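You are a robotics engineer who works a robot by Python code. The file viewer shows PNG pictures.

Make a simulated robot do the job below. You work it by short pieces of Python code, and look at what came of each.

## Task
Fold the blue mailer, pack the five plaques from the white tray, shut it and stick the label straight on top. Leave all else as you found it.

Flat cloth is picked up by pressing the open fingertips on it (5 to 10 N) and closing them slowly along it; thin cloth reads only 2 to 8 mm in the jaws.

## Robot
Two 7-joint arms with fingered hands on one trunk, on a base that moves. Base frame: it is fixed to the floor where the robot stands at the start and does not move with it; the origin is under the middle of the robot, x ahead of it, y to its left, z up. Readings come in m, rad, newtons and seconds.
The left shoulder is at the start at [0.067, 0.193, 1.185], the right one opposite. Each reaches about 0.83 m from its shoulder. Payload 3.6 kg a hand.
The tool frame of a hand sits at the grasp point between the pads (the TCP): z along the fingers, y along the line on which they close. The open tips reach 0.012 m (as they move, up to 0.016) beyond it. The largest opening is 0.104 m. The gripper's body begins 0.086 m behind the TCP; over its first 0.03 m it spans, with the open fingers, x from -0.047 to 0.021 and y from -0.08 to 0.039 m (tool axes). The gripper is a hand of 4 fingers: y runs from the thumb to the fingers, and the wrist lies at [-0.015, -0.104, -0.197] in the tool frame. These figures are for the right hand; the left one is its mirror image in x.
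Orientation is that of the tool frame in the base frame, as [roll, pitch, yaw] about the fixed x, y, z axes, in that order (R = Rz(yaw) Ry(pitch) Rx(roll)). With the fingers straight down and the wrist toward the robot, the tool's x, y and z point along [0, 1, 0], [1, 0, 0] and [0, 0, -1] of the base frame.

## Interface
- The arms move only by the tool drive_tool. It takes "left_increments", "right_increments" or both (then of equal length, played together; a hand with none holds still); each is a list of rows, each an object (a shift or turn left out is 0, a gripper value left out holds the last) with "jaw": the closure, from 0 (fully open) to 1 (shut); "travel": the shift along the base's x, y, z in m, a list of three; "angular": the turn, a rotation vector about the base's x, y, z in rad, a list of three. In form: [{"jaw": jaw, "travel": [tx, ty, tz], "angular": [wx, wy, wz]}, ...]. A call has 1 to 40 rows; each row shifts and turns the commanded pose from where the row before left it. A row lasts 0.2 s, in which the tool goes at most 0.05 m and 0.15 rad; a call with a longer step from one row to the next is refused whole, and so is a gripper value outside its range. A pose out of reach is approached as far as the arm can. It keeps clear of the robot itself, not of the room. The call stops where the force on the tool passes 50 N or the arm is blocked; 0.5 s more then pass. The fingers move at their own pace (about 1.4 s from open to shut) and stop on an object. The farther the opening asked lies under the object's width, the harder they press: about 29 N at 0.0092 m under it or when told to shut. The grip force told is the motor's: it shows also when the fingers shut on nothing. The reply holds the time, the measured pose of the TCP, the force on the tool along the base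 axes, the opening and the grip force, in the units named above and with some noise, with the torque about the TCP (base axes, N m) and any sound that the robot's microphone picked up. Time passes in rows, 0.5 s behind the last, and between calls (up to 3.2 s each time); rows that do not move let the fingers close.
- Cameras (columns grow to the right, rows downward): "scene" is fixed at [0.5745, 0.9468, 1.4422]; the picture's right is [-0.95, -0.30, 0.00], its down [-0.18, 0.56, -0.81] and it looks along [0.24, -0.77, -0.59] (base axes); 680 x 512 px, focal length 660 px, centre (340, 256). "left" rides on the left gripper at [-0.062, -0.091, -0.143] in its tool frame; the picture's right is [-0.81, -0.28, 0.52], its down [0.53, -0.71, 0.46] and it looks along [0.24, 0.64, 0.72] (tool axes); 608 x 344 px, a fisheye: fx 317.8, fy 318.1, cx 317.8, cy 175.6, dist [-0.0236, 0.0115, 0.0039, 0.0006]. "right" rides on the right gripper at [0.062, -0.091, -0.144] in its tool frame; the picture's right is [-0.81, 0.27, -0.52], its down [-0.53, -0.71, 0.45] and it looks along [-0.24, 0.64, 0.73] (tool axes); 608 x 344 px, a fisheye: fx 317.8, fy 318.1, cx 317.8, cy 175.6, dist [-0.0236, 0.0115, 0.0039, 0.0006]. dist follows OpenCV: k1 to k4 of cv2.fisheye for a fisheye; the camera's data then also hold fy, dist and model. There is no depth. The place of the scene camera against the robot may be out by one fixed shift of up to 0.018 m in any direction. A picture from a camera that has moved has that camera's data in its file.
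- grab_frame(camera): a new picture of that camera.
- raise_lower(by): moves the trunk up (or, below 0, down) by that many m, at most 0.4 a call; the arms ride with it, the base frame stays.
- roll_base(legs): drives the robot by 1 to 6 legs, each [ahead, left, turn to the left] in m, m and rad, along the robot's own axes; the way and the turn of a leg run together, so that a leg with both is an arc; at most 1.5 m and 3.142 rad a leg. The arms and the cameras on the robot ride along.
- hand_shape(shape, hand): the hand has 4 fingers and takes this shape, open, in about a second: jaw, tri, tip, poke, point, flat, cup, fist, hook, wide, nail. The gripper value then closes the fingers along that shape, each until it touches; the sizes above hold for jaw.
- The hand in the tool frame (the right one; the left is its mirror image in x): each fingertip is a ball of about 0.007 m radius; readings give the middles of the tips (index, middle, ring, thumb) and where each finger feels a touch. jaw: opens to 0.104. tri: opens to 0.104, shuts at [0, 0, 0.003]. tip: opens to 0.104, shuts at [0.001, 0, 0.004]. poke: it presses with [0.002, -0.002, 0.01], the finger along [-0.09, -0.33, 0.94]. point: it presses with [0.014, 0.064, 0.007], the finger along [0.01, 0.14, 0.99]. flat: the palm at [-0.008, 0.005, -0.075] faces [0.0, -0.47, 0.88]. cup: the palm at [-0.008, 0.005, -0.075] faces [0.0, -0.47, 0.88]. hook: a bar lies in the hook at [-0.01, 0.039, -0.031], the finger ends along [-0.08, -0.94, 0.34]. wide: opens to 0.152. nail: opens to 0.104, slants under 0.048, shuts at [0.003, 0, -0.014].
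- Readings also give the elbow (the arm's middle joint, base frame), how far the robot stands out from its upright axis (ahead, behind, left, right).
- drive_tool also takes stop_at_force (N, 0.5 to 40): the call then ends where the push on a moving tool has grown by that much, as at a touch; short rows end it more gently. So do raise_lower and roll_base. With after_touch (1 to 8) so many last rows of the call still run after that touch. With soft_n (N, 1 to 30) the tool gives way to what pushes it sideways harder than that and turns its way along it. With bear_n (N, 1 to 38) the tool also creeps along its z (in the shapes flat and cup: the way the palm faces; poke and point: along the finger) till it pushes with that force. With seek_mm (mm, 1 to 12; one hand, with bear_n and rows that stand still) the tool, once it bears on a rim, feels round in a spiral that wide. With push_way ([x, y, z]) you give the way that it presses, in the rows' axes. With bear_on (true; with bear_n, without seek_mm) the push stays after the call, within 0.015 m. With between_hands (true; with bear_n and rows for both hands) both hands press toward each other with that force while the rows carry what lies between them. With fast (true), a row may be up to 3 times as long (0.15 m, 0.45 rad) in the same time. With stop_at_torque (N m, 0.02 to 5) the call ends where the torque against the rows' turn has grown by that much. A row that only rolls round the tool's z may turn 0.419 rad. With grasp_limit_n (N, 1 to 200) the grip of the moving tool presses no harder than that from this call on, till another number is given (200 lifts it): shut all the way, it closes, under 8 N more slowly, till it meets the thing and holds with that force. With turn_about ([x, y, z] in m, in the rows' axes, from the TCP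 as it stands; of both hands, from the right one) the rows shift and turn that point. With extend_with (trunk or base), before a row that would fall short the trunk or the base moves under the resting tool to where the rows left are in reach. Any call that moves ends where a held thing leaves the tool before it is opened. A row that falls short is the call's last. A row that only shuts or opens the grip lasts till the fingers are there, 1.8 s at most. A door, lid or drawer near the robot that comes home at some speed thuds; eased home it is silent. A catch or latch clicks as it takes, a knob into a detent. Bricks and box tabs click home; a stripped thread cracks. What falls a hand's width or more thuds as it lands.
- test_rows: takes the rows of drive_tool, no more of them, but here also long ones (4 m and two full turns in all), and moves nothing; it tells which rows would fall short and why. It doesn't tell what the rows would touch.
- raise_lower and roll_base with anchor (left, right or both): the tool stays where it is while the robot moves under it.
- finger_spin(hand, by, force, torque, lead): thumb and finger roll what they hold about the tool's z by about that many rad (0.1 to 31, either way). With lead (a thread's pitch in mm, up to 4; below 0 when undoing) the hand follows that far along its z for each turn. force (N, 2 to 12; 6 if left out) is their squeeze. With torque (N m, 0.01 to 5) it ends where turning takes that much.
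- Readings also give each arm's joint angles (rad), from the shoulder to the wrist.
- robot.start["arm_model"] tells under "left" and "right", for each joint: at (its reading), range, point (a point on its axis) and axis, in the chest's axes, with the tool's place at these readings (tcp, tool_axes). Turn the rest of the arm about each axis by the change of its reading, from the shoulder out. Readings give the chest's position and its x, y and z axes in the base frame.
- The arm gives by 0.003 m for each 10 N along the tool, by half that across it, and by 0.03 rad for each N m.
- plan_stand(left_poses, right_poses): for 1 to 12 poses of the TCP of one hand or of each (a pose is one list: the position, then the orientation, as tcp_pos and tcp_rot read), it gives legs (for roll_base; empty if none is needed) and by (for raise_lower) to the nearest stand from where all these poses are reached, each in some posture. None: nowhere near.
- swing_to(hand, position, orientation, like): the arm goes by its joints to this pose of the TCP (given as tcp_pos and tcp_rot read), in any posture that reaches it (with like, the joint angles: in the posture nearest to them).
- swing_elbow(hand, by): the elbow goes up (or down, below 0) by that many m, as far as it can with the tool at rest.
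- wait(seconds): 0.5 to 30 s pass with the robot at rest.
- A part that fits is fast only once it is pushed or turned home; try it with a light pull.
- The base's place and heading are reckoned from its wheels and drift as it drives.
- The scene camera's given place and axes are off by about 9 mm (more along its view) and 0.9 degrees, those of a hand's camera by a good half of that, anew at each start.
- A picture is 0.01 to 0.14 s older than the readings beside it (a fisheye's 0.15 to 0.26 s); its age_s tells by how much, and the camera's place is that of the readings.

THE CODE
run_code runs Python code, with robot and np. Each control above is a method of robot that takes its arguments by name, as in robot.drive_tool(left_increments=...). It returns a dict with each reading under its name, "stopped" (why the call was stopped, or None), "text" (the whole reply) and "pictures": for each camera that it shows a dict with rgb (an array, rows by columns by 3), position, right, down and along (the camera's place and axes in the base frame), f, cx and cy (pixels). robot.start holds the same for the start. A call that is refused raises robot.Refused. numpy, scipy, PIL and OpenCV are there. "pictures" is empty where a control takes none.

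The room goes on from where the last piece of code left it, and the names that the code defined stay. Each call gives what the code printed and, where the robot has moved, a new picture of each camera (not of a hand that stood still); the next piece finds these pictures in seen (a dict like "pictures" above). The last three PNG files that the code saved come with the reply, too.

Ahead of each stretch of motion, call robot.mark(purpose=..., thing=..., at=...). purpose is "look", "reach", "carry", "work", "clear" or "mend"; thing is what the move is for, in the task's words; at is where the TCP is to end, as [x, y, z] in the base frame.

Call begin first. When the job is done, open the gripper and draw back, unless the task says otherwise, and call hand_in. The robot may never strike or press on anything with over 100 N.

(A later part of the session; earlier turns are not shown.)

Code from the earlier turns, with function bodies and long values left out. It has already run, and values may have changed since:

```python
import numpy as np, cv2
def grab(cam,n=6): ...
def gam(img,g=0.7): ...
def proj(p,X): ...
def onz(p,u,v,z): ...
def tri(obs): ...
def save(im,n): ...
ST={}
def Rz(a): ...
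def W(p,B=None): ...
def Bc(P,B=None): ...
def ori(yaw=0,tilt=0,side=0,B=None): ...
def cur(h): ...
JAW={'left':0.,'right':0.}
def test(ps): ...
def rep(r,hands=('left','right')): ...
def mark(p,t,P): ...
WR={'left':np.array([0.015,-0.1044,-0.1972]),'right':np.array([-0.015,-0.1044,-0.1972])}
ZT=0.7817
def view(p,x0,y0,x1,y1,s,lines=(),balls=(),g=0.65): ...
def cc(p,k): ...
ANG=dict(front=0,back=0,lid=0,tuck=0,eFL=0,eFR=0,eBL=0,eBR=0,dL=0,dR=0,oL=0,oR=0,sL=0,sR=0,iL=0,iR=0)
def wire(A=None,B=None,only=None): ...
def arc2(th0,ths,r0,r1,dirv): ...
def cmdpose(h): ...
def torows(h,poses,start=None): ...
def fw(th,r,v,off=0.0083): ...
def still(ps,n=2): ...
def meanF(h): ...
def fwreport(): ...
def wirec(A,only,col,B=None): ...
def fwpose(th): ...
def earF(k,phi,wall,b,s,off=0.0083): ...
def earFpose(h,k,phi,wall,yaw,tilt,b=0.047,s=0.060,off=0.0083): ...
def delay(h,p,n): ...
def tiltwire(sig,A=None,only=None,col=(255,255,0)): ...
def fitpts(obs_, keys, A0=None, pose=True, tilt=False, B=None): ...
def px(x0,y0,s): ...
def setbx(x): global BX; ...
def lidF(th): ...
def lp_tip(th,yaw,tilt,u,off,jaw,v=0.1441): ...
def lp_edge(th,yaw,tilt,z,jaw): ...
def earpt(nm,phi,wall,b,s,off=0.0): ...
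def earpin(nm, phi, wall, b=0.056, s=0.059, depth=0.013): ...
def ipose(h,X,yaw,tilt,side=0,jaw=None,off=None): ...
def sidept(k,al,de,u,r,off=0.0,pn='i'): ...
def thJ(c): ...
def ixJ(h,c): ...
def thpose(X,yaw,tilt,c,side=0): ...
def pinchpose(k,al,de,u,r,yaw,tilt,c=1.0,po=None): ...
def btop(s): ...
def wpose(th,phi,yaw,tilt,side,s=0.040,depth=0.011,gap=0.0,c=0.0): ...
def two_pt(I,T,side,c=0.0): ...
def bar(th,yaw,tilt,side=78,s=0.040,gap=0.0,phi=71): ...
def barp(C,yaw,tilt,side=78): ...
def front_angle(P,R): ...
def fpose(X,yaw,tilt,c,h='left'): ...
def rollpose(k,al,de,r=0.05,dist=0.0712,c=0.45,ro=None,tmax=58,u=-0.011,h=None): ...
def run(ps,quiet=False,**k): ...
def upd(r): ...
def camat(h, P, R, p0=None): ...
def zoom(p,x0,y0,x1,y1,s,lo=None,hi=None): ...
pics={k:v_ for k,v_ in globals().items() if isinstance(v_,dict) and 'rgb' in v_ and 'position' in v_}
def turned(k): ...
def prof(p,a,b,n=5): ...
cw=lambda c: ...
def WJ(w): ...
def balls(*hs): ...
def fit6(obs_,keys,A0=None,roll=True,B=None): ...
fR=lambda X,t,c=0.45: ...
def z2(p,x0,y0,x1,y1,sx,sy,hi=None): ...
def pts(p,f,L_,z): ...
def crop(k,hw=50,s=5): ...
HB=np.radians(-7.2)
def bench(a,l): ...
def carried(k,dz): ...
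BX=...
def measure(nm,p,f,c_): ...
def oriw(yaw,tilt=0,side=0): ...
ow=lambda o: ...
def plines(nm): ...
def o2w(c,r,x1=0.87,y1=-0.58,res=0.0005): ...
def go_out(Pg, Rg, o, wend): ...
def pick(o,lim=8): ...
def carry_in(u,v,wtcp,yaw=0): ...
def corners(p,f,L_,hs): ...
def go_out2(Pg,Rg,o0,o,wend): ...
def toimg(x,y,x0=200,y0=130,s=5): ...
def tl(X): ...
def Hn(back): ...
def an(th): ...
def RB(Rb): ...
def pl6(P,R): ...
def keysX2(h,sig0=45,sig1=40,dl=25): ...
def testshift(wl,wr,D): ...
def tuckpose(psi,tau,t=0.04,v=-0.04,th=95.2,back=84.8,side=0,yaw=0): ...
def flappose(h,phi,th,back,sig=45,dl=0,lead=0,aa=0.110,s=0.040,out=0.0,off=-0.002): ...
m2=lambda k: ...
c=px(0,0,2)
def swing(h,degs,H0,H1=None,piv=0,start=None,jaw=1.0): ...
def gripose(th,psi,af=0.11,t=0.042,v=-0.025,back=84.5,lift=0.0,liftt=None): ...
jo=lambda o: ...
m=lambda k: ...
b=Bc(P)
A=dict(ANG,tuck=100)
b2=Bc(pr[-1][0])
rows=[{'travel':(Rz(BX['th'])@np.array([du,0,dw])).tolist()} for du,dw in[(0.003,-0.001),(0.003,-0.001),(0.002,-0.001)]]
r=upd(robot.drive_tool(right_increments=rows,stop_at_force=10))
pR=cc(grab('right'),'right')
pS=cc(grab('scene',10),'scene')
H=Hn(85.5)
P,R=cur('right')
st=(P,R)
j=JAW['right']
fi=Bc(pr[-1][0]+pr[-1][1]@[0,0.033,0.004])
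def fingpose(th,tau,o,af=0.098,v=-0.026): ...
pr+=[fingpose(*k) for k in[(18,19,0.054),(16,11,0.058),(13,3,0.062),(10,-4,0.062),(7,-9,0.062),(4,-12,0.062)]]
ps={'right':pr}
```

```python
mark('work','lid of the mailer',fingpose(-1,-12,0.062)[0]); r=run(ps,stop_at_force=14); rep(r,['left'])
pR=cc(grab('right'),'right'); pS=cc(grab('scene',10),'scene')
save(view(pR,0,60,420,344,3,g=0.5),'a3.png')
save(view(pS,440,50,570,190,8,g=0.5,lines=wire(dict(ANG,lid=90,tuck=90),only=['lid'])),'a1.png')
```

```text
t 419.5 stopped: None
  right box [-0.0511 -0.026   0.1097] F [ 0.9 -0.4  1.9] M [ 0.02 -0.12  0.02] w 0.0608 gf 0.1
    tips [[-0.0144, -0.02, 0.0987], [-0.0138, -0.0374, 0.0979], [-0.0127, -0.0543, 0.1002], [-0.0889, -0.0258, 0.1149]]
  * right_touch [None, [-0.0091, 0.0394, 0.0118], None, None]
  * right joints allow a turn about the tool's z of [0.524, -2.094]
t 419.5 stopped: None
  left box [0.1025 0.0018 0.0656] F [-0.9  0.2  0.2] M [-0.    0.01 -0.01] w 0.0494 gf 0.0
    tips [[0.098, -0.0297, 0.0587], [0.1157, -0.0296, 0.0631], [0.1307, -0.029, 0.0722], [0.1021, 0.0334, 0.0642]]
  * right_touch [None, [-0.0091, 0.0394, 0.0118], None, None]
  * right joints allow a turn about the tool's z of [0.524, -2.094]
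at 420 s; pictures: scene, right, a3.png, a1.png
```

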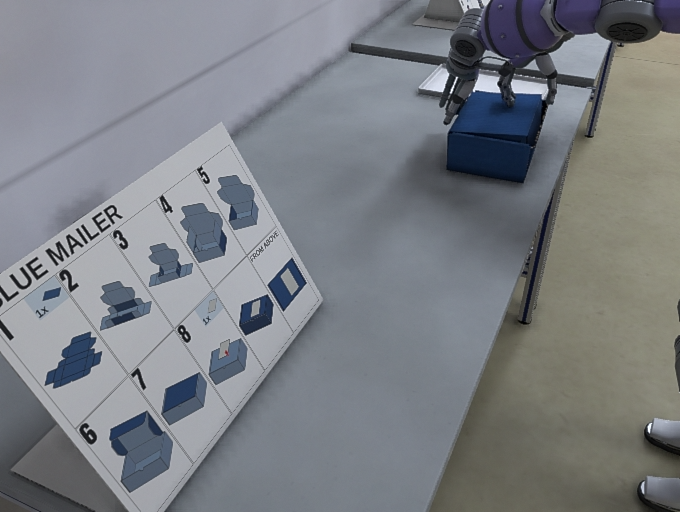

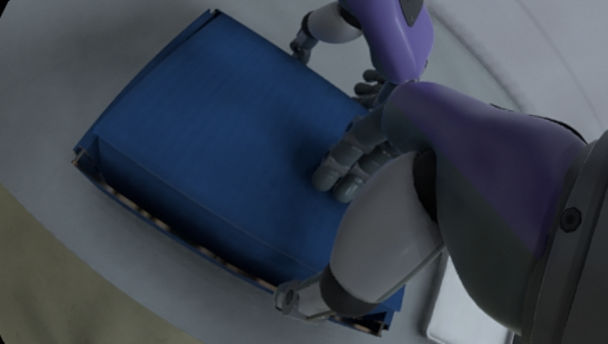

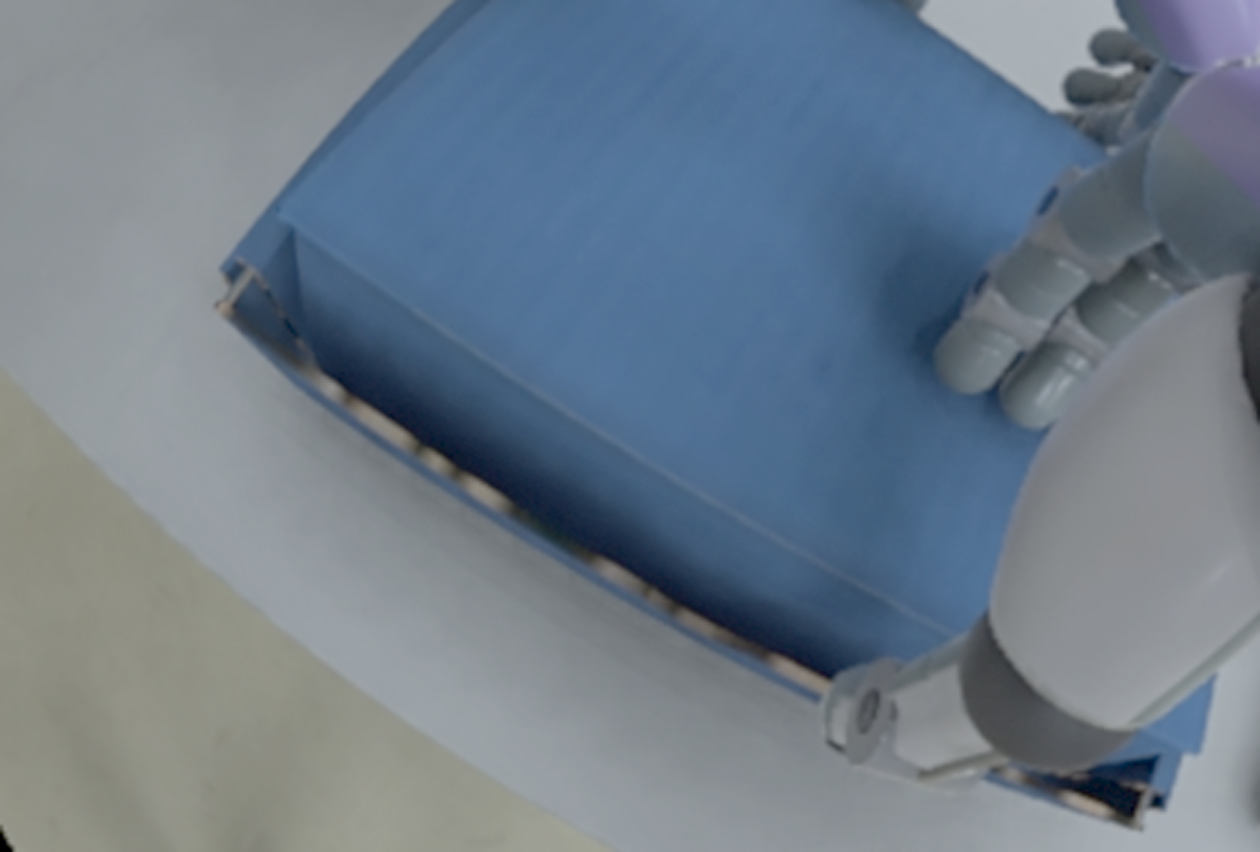

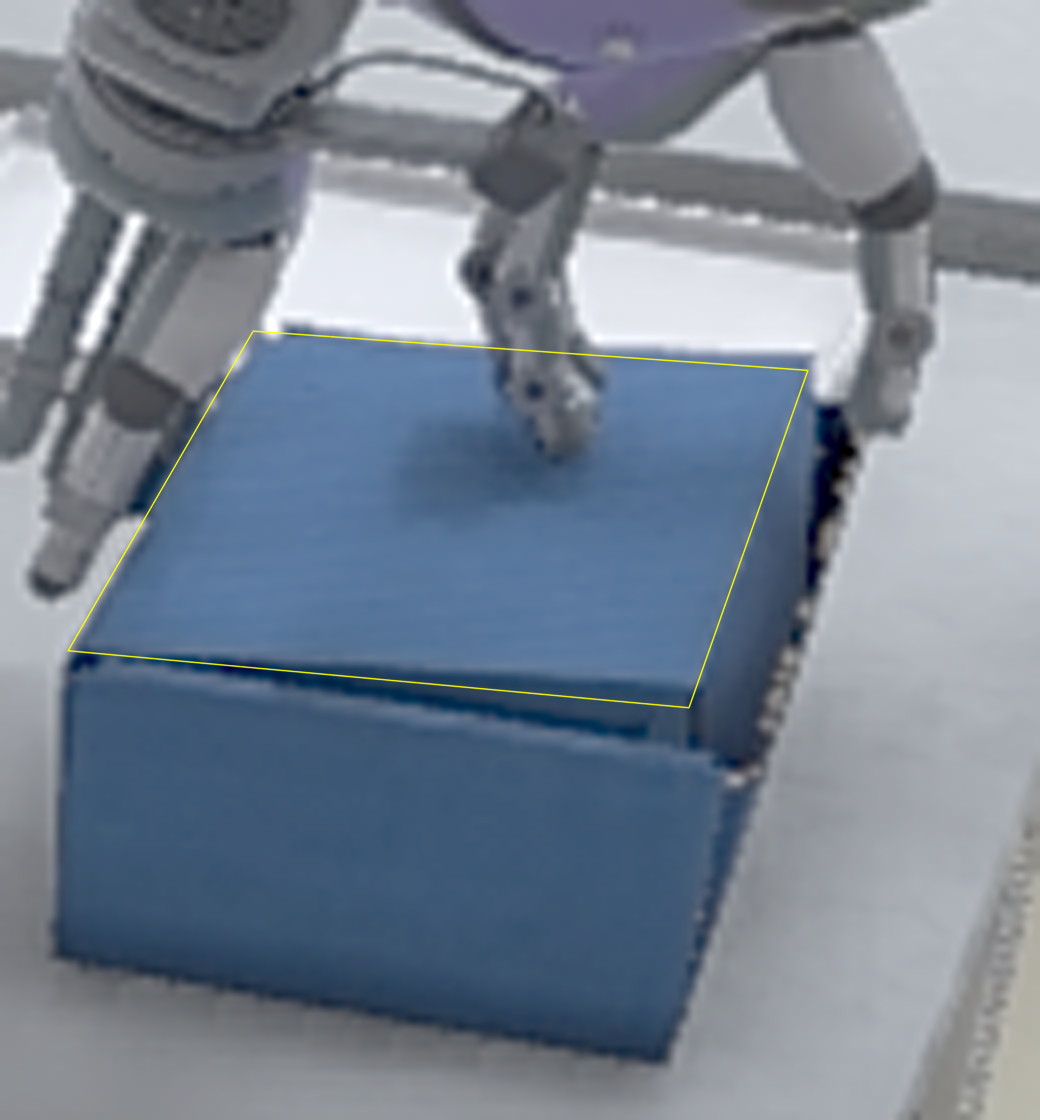

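```python
rows=[{'travel':[0,0,-0.004]}]*5
mark('work','lid of the mailer',cur('right')[0]+[0,0,-0.016])
r=upd(robot.drive_tool(right_increments=rows,stop_at_force=9)); rep(r)
pR=cc(grab('right'),'right'); pS=cc(grab('scene',10),'scene')
save(view(pR,0,0,420,344,3,g=0.5),'a3.png')
save(view(pS,440,50,570,190,8,g=0.5),'a1.png')
```

```text
t 421.3 stopped: stopped in row 5 (right hand): the force on the tool changed by as much as was asked; the commanded pose now lies on the row's line, as far along as the tool got
  left box [0.102  0.0019 0.0659] F [-0.1 -0.  -0.7] M [-0.01 -0.    0.02] w 0.0494 gf 0.1
    tips [[0.0989, -0.0298, 0.0587], [0.1153, -0.0295, 0.0634], [0.1302, -0.0289, 0.0725], [0.1017, 0.0335, 0.0645]]
  right box [-0.0489 -0.0263  0.0961] F [-1.1  0.1  3.8] M [ 0.03 -0.11  0.02] w 0.061 gf 0.1
    tips [[-0.0133, -0.0206, 0.0843], [-0.0134, -0.038, 0.0845], [-0.0106, -0.0548, 0.0867], [-0.0867, -0.0259, 0.1011]]
  * right_touch [[0.0105, 0.0406, 0.0123], None, None, None]
  * right joints allow a turn about the tool's z of [0.524, -2.094]
  * stopped in row 5 (right hand) the force on the tool changed by as much as was asked; the commanded pose now lies on the row's line, as far along as the tool got
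at 421 s; pictures: scene, right, a3.png, a1.png
```

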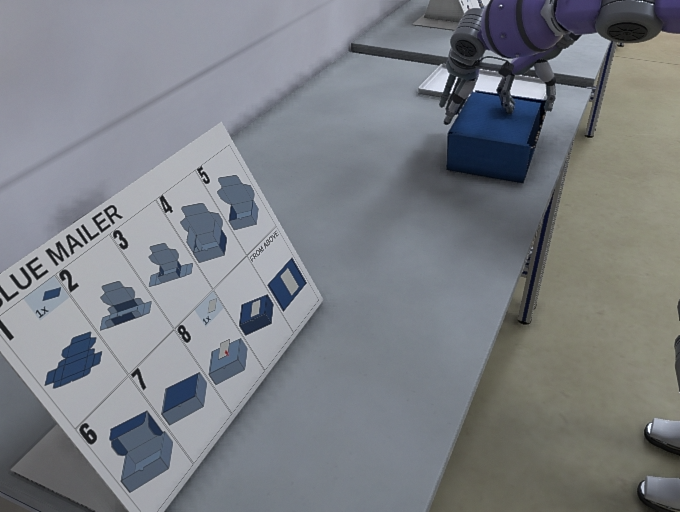

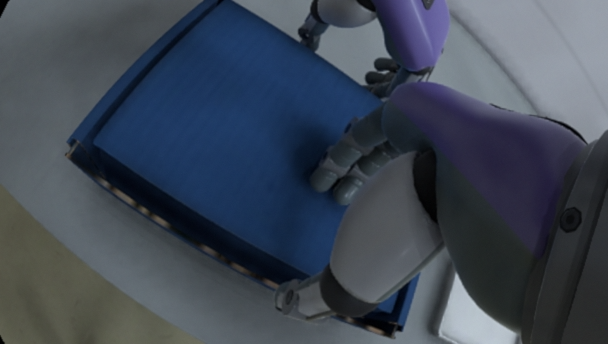

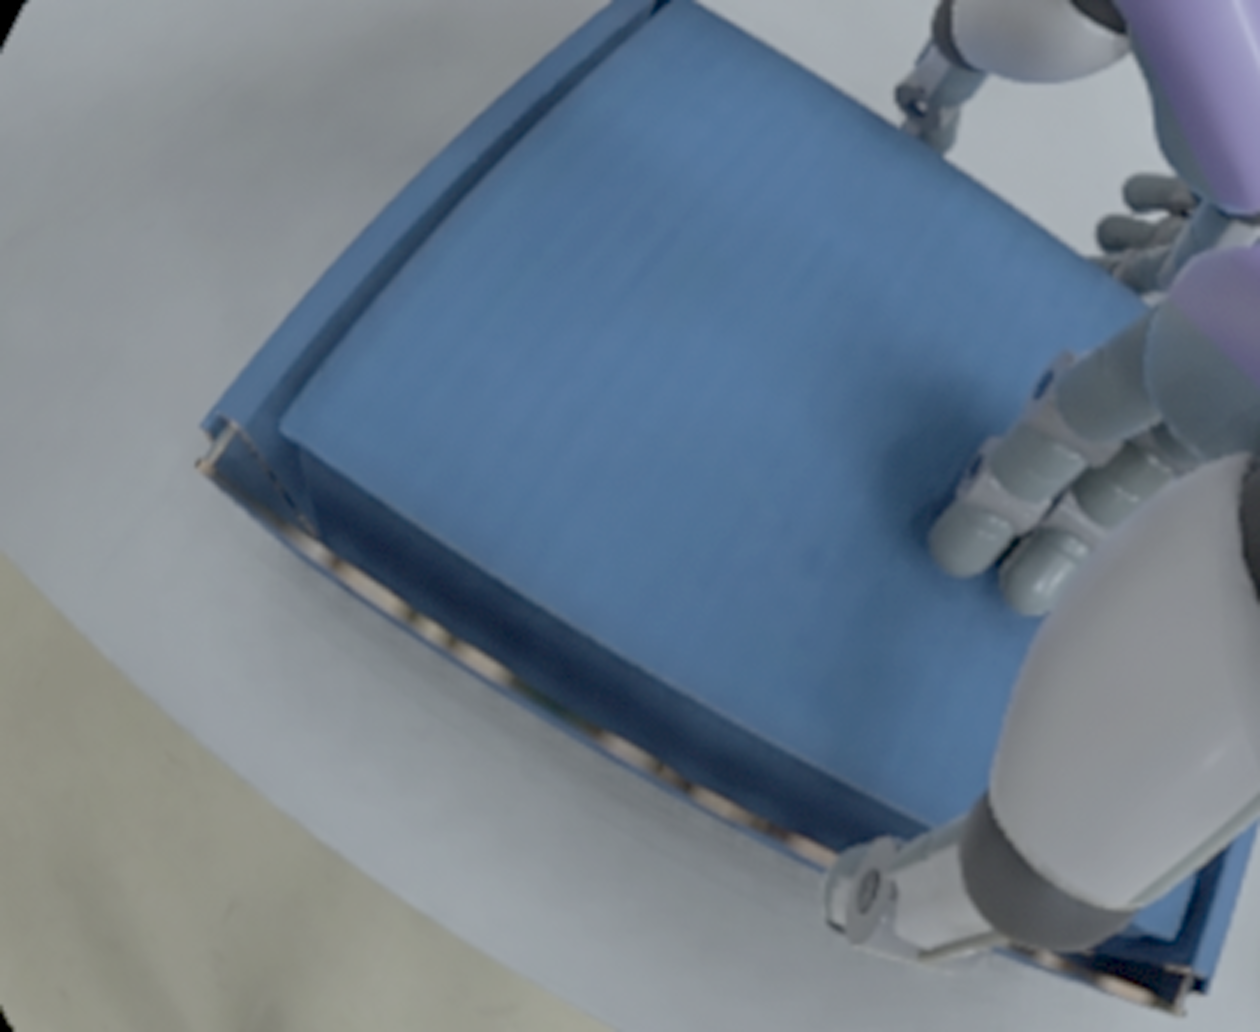

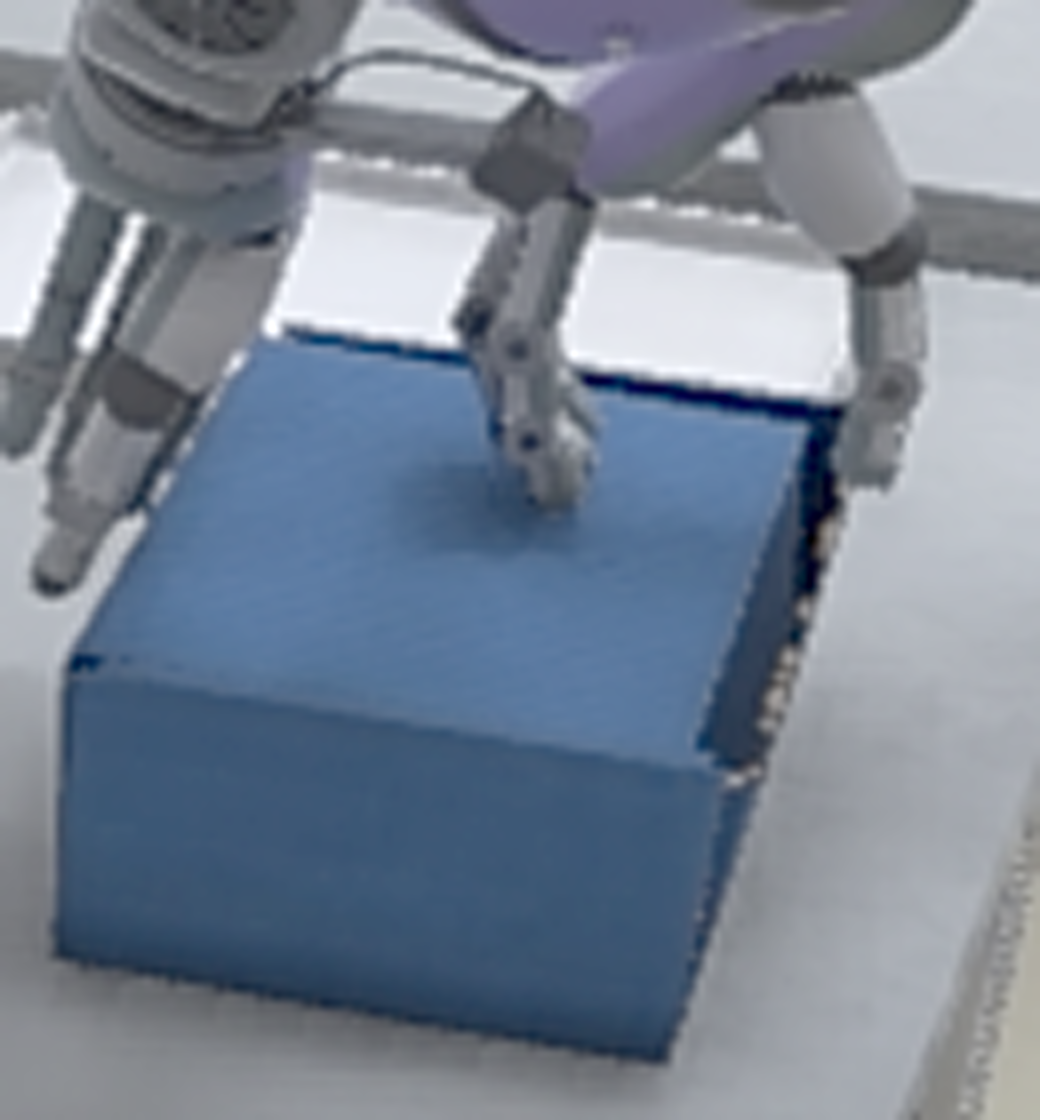

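```python
print(list(pics.keys()))
ims=[view(pics['Ld'],0,75,90,155,7,g=0.8),view(pics['Le'],350,0,440,80,7,g=0.8)]
ims2=[view(pics['Rd'],80,70,170,150,7,g=0.8),view(pics['Lf'],270,45,360,125,7,g=0.8)]
save(np.concatenate([np.concatenate(ims,1),np.concatenate(ims2,1)],0),'a1.png')
for k in('Ld','Le','Rd','Lf'): print(k,pics[k]['position'].round(3))
```

```text
['p', 'S0', 'L0', 'Sc', 'Lc', 'S1', 'L1', 'R1', 'R2', 'L2', 'L3', 'S3', 'S4', 'L4', 'Sc1', 'Rr', 'L5', 'R5', 'S5', 'R6', 'L6', 'R7', 'L7', 'S7', 'R8', 'L8', 'S8', 'R9a', 'R9', 'S9', 'S10', 'S11', 'L11', 'S12', 'S13', 'L14', 'R14', 'S14', 'S15', 'S16', 'L16', 'R16', 'L17', 'R18', 'L18', 'R19', 'L19', 'R20', 'L20', 'S20', 'R21', 'L21', 'S22', 'L22', 'R22', 'S23', 'L23', 'L24', 'S24', 'R24', 'S25', 'S26', 'L26', 'R26', 'Sx', 'Lx', 'L27', 'S27', 'R27', 'S', 'L', 'S_tray', 'S2', 'pS', 'pL', 'pR', 'q', 'Ld', 'Rd', 'Le', 'Lf']
Ld [ 0.647 -0.137  1.159]
Le [ 0.573 -0.306  1.141]
Rd [ 0.609 -0.621  1.14 ]
Lf [ 0.422 -0.293  0.983]
at 421 s; pictures: a1.png
```

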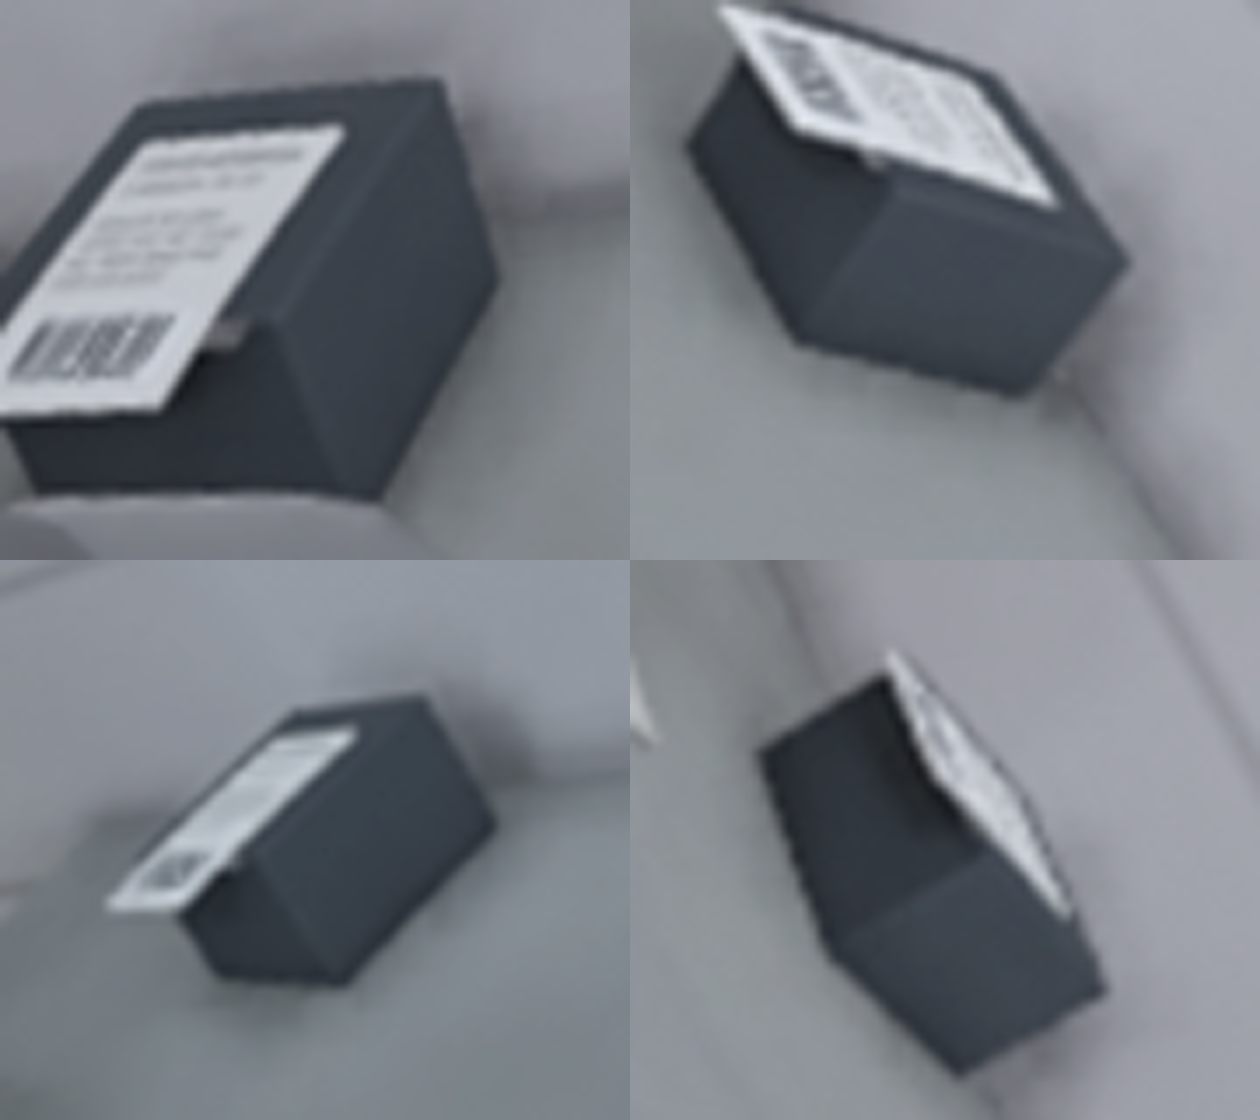

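```python
fa=px(0,75,7); fb=lambda x,y:px(350,0,7)(x-630,y); fc=lambda x,y:px(80,70,7)(x,y-560); fd=lambda x,y:px(270,45,7)(x-630,y-560)
Ld,Le,Rd,Lf=[pics[k] for k in('Ld','Le','Rd','Lf')]
pts={'near right':[(Ld,*fa(162,410)),(Le,*fb(798,132)),(Rd,*fc(178,910)),(Lf,*fd(935,780))],
     'near left':[(Le,*fb(718,8)),(Rd,*fc(105,908)),(Lf,*fd(888,648))],
     'far right':[(Ld,*fa(348,127)),(Le,*fb(1060,208)),(Rd,*fc(360,727)),(Lf,*fd(1070,918))],
     'far left':[(Ld,*fa(145,143)),(Le,*fb(968,78)),(Rd,*fc(278,735))],
     'disp bottom near right':[(Ld,*fa(380,502)),(Le,*fb(797,343)),(Rd,*fc(343,988)),(Lf,*fd(830,953))],
     'disp bottom far right':[(Ld,*fa(500,278)),(Le,*fb(1022,398)),(Rd,*fc(497,825)),(Lf,*fd(960,1078))],
     'disp top far right':[(Ld,*fa(442,79)),(Le,*fb(1130,260)),(Rd,*fc(428,697)),(Lf,*fd(1108,990))],
     'disp top near right':[(Ld,*fa(275,320)),(Le,*fb(895,185)),(Rd,*fc(255,860)),(Lf,*fd(990,845))]}
LB={}
for k,o in pts.items():
    X,res=tri(o); LB[k]=X; print(k,X.round(4),res)
e=LB['far right']-LB['near right']; print('len',np.linalg.norm(e),'heading',np.degrees(np.arctan2(e[1],e[0])),'width',np.linalg.norm(LB['near left']-LB['near right']),np.linalg.norm(LB['far left']-LB['far right']))
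e=LB['disp bottom far right']-LB['disp bottom near right']; print(np.linalg.norm(e),np.degrees(np.arctan2(e[1],e[0])))
# the card's foot
print('card foot',onz(Le,*c(662,62),ZT).round(3),onz(Le,*c(505,42),ZT).round(3))
print(ST['robot x, y, heading'],ST['stands out'],bench(0.359,0),bench(0.19,0.2))
```

```text
near right [1.0768 0.1571 0.8559] [0.0018, 0.0042, 0.0052, 0.0036]
near left [1.091  0.232  0.8577] [0.0047, 0.0069, 0.0052]
far right [1.1928 0.1407 0.8573] [0.0038, 0.0038, 0.0067, 0.0069]
far left [1.2168 0.2253 0.8507] [0.0047, 0.008, 0.0035]
disp bottom near right [1.1074 0.1308 0.7866] [0.0065, 0.0054, 0.007, 0.0055]
disp bottom far right [1.2116 0.1149 0.7855] [0.0027, 0.0051, 0.0066, 0.005]
disp top far right [1.2147 0.1169 0.8546] [0.0034, 0.0057, 0.0083, 0.0064]
disp top near right [1.1058 0.1351 0.8558] [0.0033, 0.0044, 0.0081, 0.0073]
len 0.11713474658429104 heading -8.050499629328845 width 0.07621676419937252 0.08819223051312268
0.10539379321705515 -8.68848741792791
card foot [1.014 0.198 0.782] [0.825 0.218 0.782]
[0.0582, -0.3099, -0.135] [0.723, 0.26, 0.268, 0.361] [ 0.5062 -0.236 ] [ 0.3636 -0.0164]
at 421 s; pictures: none, as the robot has not moved
```

```python
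pS=cc(grab('scene',20),'scene')
TR,res=tri([(pS,221.5,122),(Lf,*c(721,5)),(Rd,*c(78,186))]); print('top right',TR.round(3),res)
BR,res=tri([(pS,322.5,300),(Lf,*c(447,52)),(Le,*c(505,40))]); print('bottom right',BR.round(3),res)
BR0=onz(pS,322.5,300,ZT+0.004); BL0=onz(pS,165,511,ZT+0.004); print(BR0.round(3),BL0.round(3))
ex=(BR0-BL0)/np.linalg.norm(BR0-BL0); ey=TR-BR0; print('edge',np.linalg.norm(ey),ey@ex); ey-=ex*(ey@ex); ey/=np.linalg.norm(ey)
def rect(p,O,ex,ey,x0,x1,y0,y1,s):
    X,Y=np.meshgrid(np.arange(x0,x1,1/s),np.arange(y1,y0,-1/s)); Pw=O+X[...,None]*ex+Y[...,None]*ey
    uv=proj(p,Pw.reshape(-1,3)).reshape(X.shape+(2,)).astype(np.float32)
    return cv2.remap(gam(p['rgb'],0.8),uv[...,0],uv[...,1],cv2.INTER_CUBIC)
save(rect(pS,BR0,ex,ey,-0.20,0.005,0,0.15,6000),'a1.png')
```

```text
top right [0.974 0.194 1.048] [0.0066, 0.0057, 0.0091]
bottom right [0.826 0.215 0.789] [0.0055, 0.0023, 0.0034]
[0.833 0.207 0.786] [0.886 0.597 0.786]
edge 0.29800886062291243 -0.0067418409305065805
at 421 s; pictures: a1.png
```

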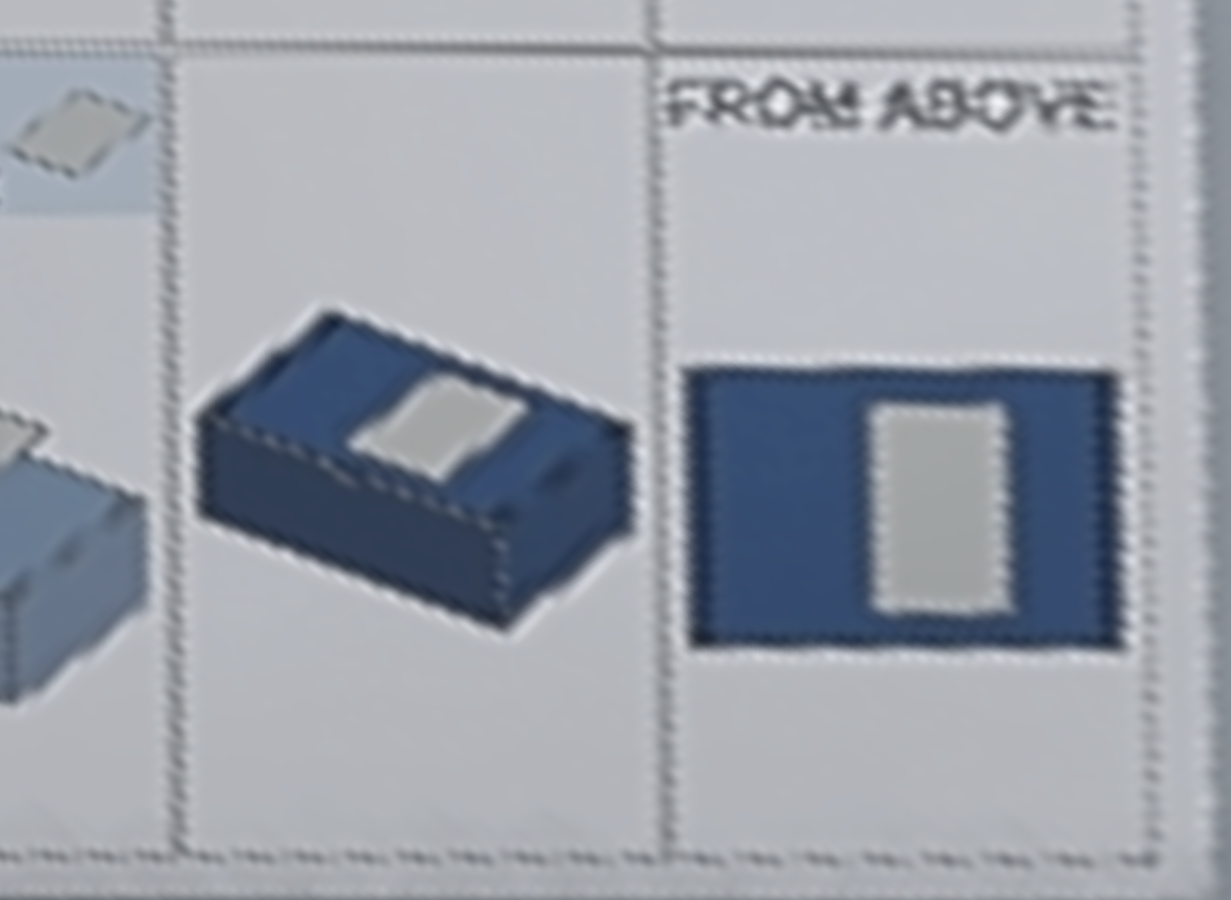

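```python
P,R=cur('right'); b=Bc(P); PL,RL=cur('left'); bl=Bc(PL)
pr=[(W(b+[0,0,dz]),R,JAW['right']) for dz in(0.003,0.010,0.022,0.038,0.05)]
pl=[(W(bl+d),RL,JAW['left']) for d in([0.002,0,0.005],[0.002,0.002,0.02],[-0.002,0.01,0.042],[-0.008,0.025,0.062],[-0.014,0.04,0.074])]
ps={'left':pl,'right':pr}; t=test(ps)
if 'every row' in t:
    mark('clear','lid of the mailer',pr[-1][0]); r=run(ps)
pR=cc(grab('right'),'right'); pS=cc(grab('scene',10),'scene')
save(view(pR,0,0,460,344,2.5,g=0.5),'a3.png')
save(view(pS,440,50,570,190,8,g=0.5),'a1.png')
```

```text
{'left': 5, 'right': 5} every row is in reach
left fingertips at the last pose, as now bent (base frame): [[0.722, -0.377, 0.915], [0.738, -0.378, 0.919], [0.753, -0.378, 0.928], [0.729, -0.313, 0.921]]
right fingertips at the last pose, as now bent (base frame): [[0.619, -0.399, 0.916], [0.619, -0.416, 0.916], [0.619, -0.434, 0.919], [0.545, -0.4, 0.933]]
t 422.7 stopped: None
  left box [0.0883 0.0425 0.1412] F [-0.1  0.9  0.9] M [ 0.01 -0.02 -0.03] w 0.0494 gf 0.0
    tips [[0.0852, 0.0108, 0.134], [0.1016, 0.0111, 0.1388], [0.1165, 0.0117, 0.1478], [0.088, 0.0741, 0.1398]]
  right box [-0.0511 -0.0232  0.1459] F [-0.4 -0.1  0.3] M [0.01 0.   0.  ] w 0.0604 gf 0.0
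    tips [[-0.0146, -0.0172, 0.1341], [-0.0156, -0.035, 0.1343], [-0.0129, -0.0517, 0.1365], [-0.0889, -0.0228, 0.151]]
  * left joints allow a turn about the tool's z of [0.349, -0.524]
  * right joints allow a turn about the tool's z of [1.047, -2.269]
at 423 s; pictures: scene, right, left, a3.png, a1.png
```

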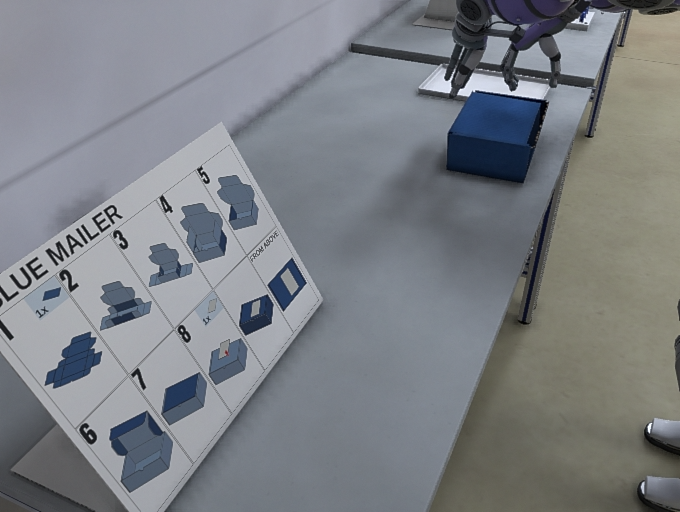

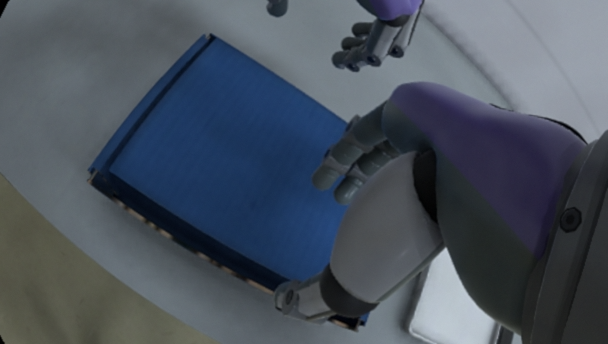

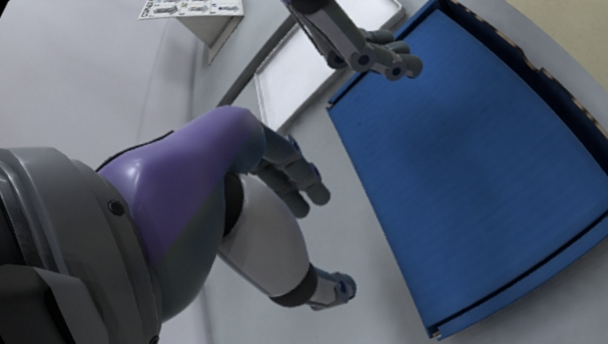

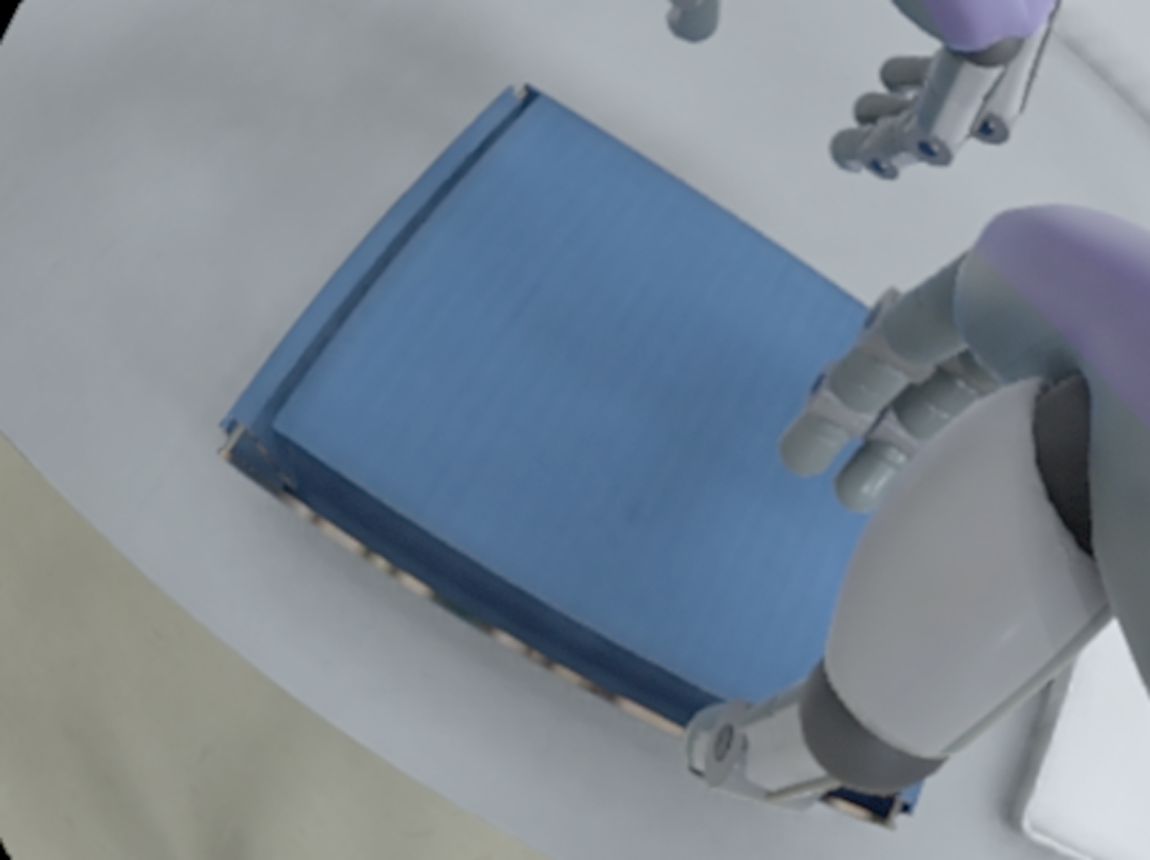

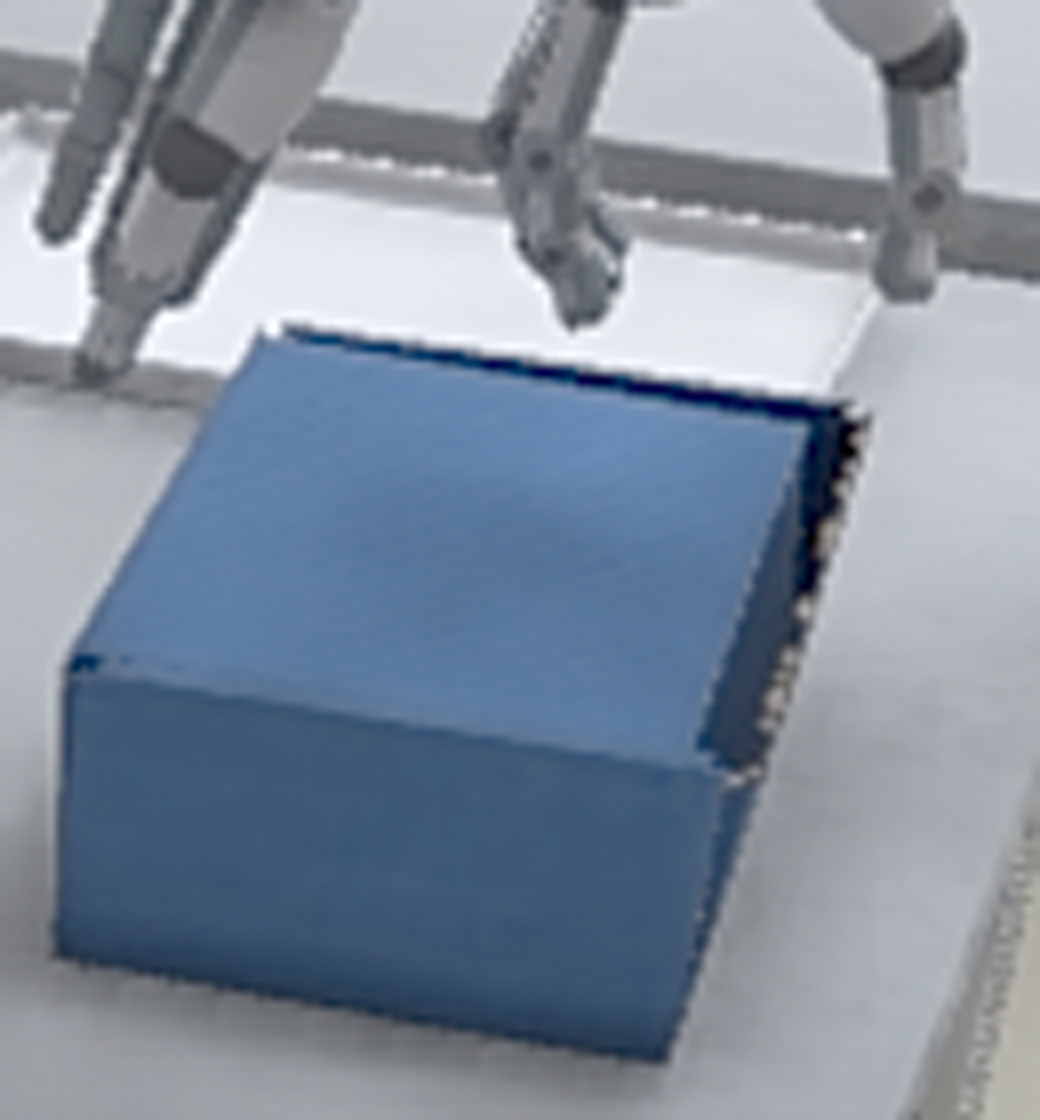

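```python
pL=cc(grab('left'),'left'); pics['Lc2']=pL; pics['Rc2']=pR; pics['Sc2']=pS
f25=px(0,0,2.5); s_=px(440,50,8)
obs=[(pR,'lid',(0.3095,0.111),f25(274,428)),(pR,'front',(-0.157,0.1175),f25(223,455)),(pR,'oL',(-0.0785,0.2005),f25(220,425)),(pR,'back',(0.158,0.1175),f25(528,85)),(pR,'oL',(0.0785,0.2005),f25(510,87)),(pR,'front',(-0.157,-0.1175),f25(893,822)),(pR,'oR',(-0.0785,-0.2005),f25(912,812)),
     (pS,'oL',(-0.0785,0.12),s_(665,1060)),(pS,'oL',(0.0785,0.12),s_(55,955)),(pS,'lid',(0.3095,-0.111),s_(808,428)),(pS,'back',(0.158,-0.1175),s_(262,333)),(pS,'front',(-0.157,-0.1175),s_(870,415))]
x=fit6(obs,['front','back','lid'],A0=dict(ANG,back=86,lid=95,tuck=85),roll=False)
setbx(x[:3]); ANG.update(front=x[4],back=x[5],lid=x[6],tuck=85)
save(view(pL,250,0,608,344,3,lines=wire(only=['lid','front','oL','oR']),g=0.5),'a2.png')
eL=np.array([np.cos(np.radians(-8)),np.sin(np.radians(-8)),0]); nL=np.array([-eL[1],eL[0],0])
PP=np.r_[LB['near right'][:2],0.855]+0.009*eL+0.018*nL; RP=oriw(20,63); print(PP, 'wrist',PP+RP@WR['left'])
print(robot.plan_stand(left_poses=[pl6(PP,RP),pl6(PP-0.08*RP[:,2],RP)])['text'])
PLn,RLn=cur('left'); P,R=cur('right')
for D in([0.245,0.10,0],[0.25,0.14,0]):
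    Db=Rz(BX['th']).T@np.array(D); base=np.array(ST['robot x, y, heading'][:2])+D[:2]; print('base',base,'to edge',(bench(0.359,0)-base)@[np.cos(HB),np.sin(HB)] if abs(HB)<1 else None)
    ah=np.array([np.cos(np.radians(20)),np.sin(np.radians(20)),0])
    wl=[(PP-0.17*ah+[0,0,0.09],RP),(PP-0.05*ah+[0,0,0.01],RP),(PP,RP),(PP-0.03*ah+[0,0,0.06],RP)]
    testshift(wl,[(W([-0.02,-0.05,0.2])+D,ori(50,0))],Db)
```

```text
du dv [-0.0001  0.0009] yaw 0.68 roll 0.00 {'front': 85.1, 'back': 86.6, 'lid': 95.9} res [-1.3, 0.2, -0.4, -0.5, 2.3, 2.5, -0.5, -0.7, 2.2, -0.7, -0.5, 0.7, -2.5, -0.6, 0.9, 0.5, -0.4, 0.5, -1.5, 0.3, -0.9, -1.0, -1.3, -0.7]
{'C': array([ 0.6355, -0.3797]), 'th': np.float64(-0.06137562738935101)} -3.516564414377352
[1.0882 0.1737 0.855 ] wrist [0.8734 0.1115 0.8515]
legs: [[0.225, 0.15, 0.0]]
by: -0.2
base [ 0.3032 -0.2099] to edge 0.20463922964425663
wd L [0.41, 0.55, 0.6, 0.54]
wd R [0.45, 0.45, 0.45, 0.45]
{'left': 4, 'right': 4} every row is in reach
left fingertips at the last pose, as now bent (base frame): [[0.835, 0.063, 0.941], [0.829, 0.079, 0.941], [0.82, 0.094, 0.942], [0.804, 0.059, 0.884]]
right fingertips at the last pose, as now bent (base frame): [[0.635, -0.399, 0.978], [0.647, -0.411, 0.978], [0.66, -0.422, 0.981], [0.586, -0.46, 0.979]]
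base [ 0.3082 -0.1699] to edge 0.20469198548025638
wd L [0.4, 0.54, 0.59, 0.53]
wd R [0.45, 0.45, 0.45, 0.45]
{'left': 4, 'right': 4} every row is in reach
left fingertips at the last pose, as now bent (base frame): [[0.83, 0.023, 0.941], [0.824, 0.039, 0.941], [0.815, 0.054, 0.942], [0.799, 0.019, 0.884]]
right fingertips at the last pose, as now bent (base frame): [[0.635, -0.399, 0.978], [0.647, -0.411, 0.978], [0.66, -0.422, 0.981], [0.586, -0.46, 0.979]]
at 423 s; pictures: scene, a2.png
```

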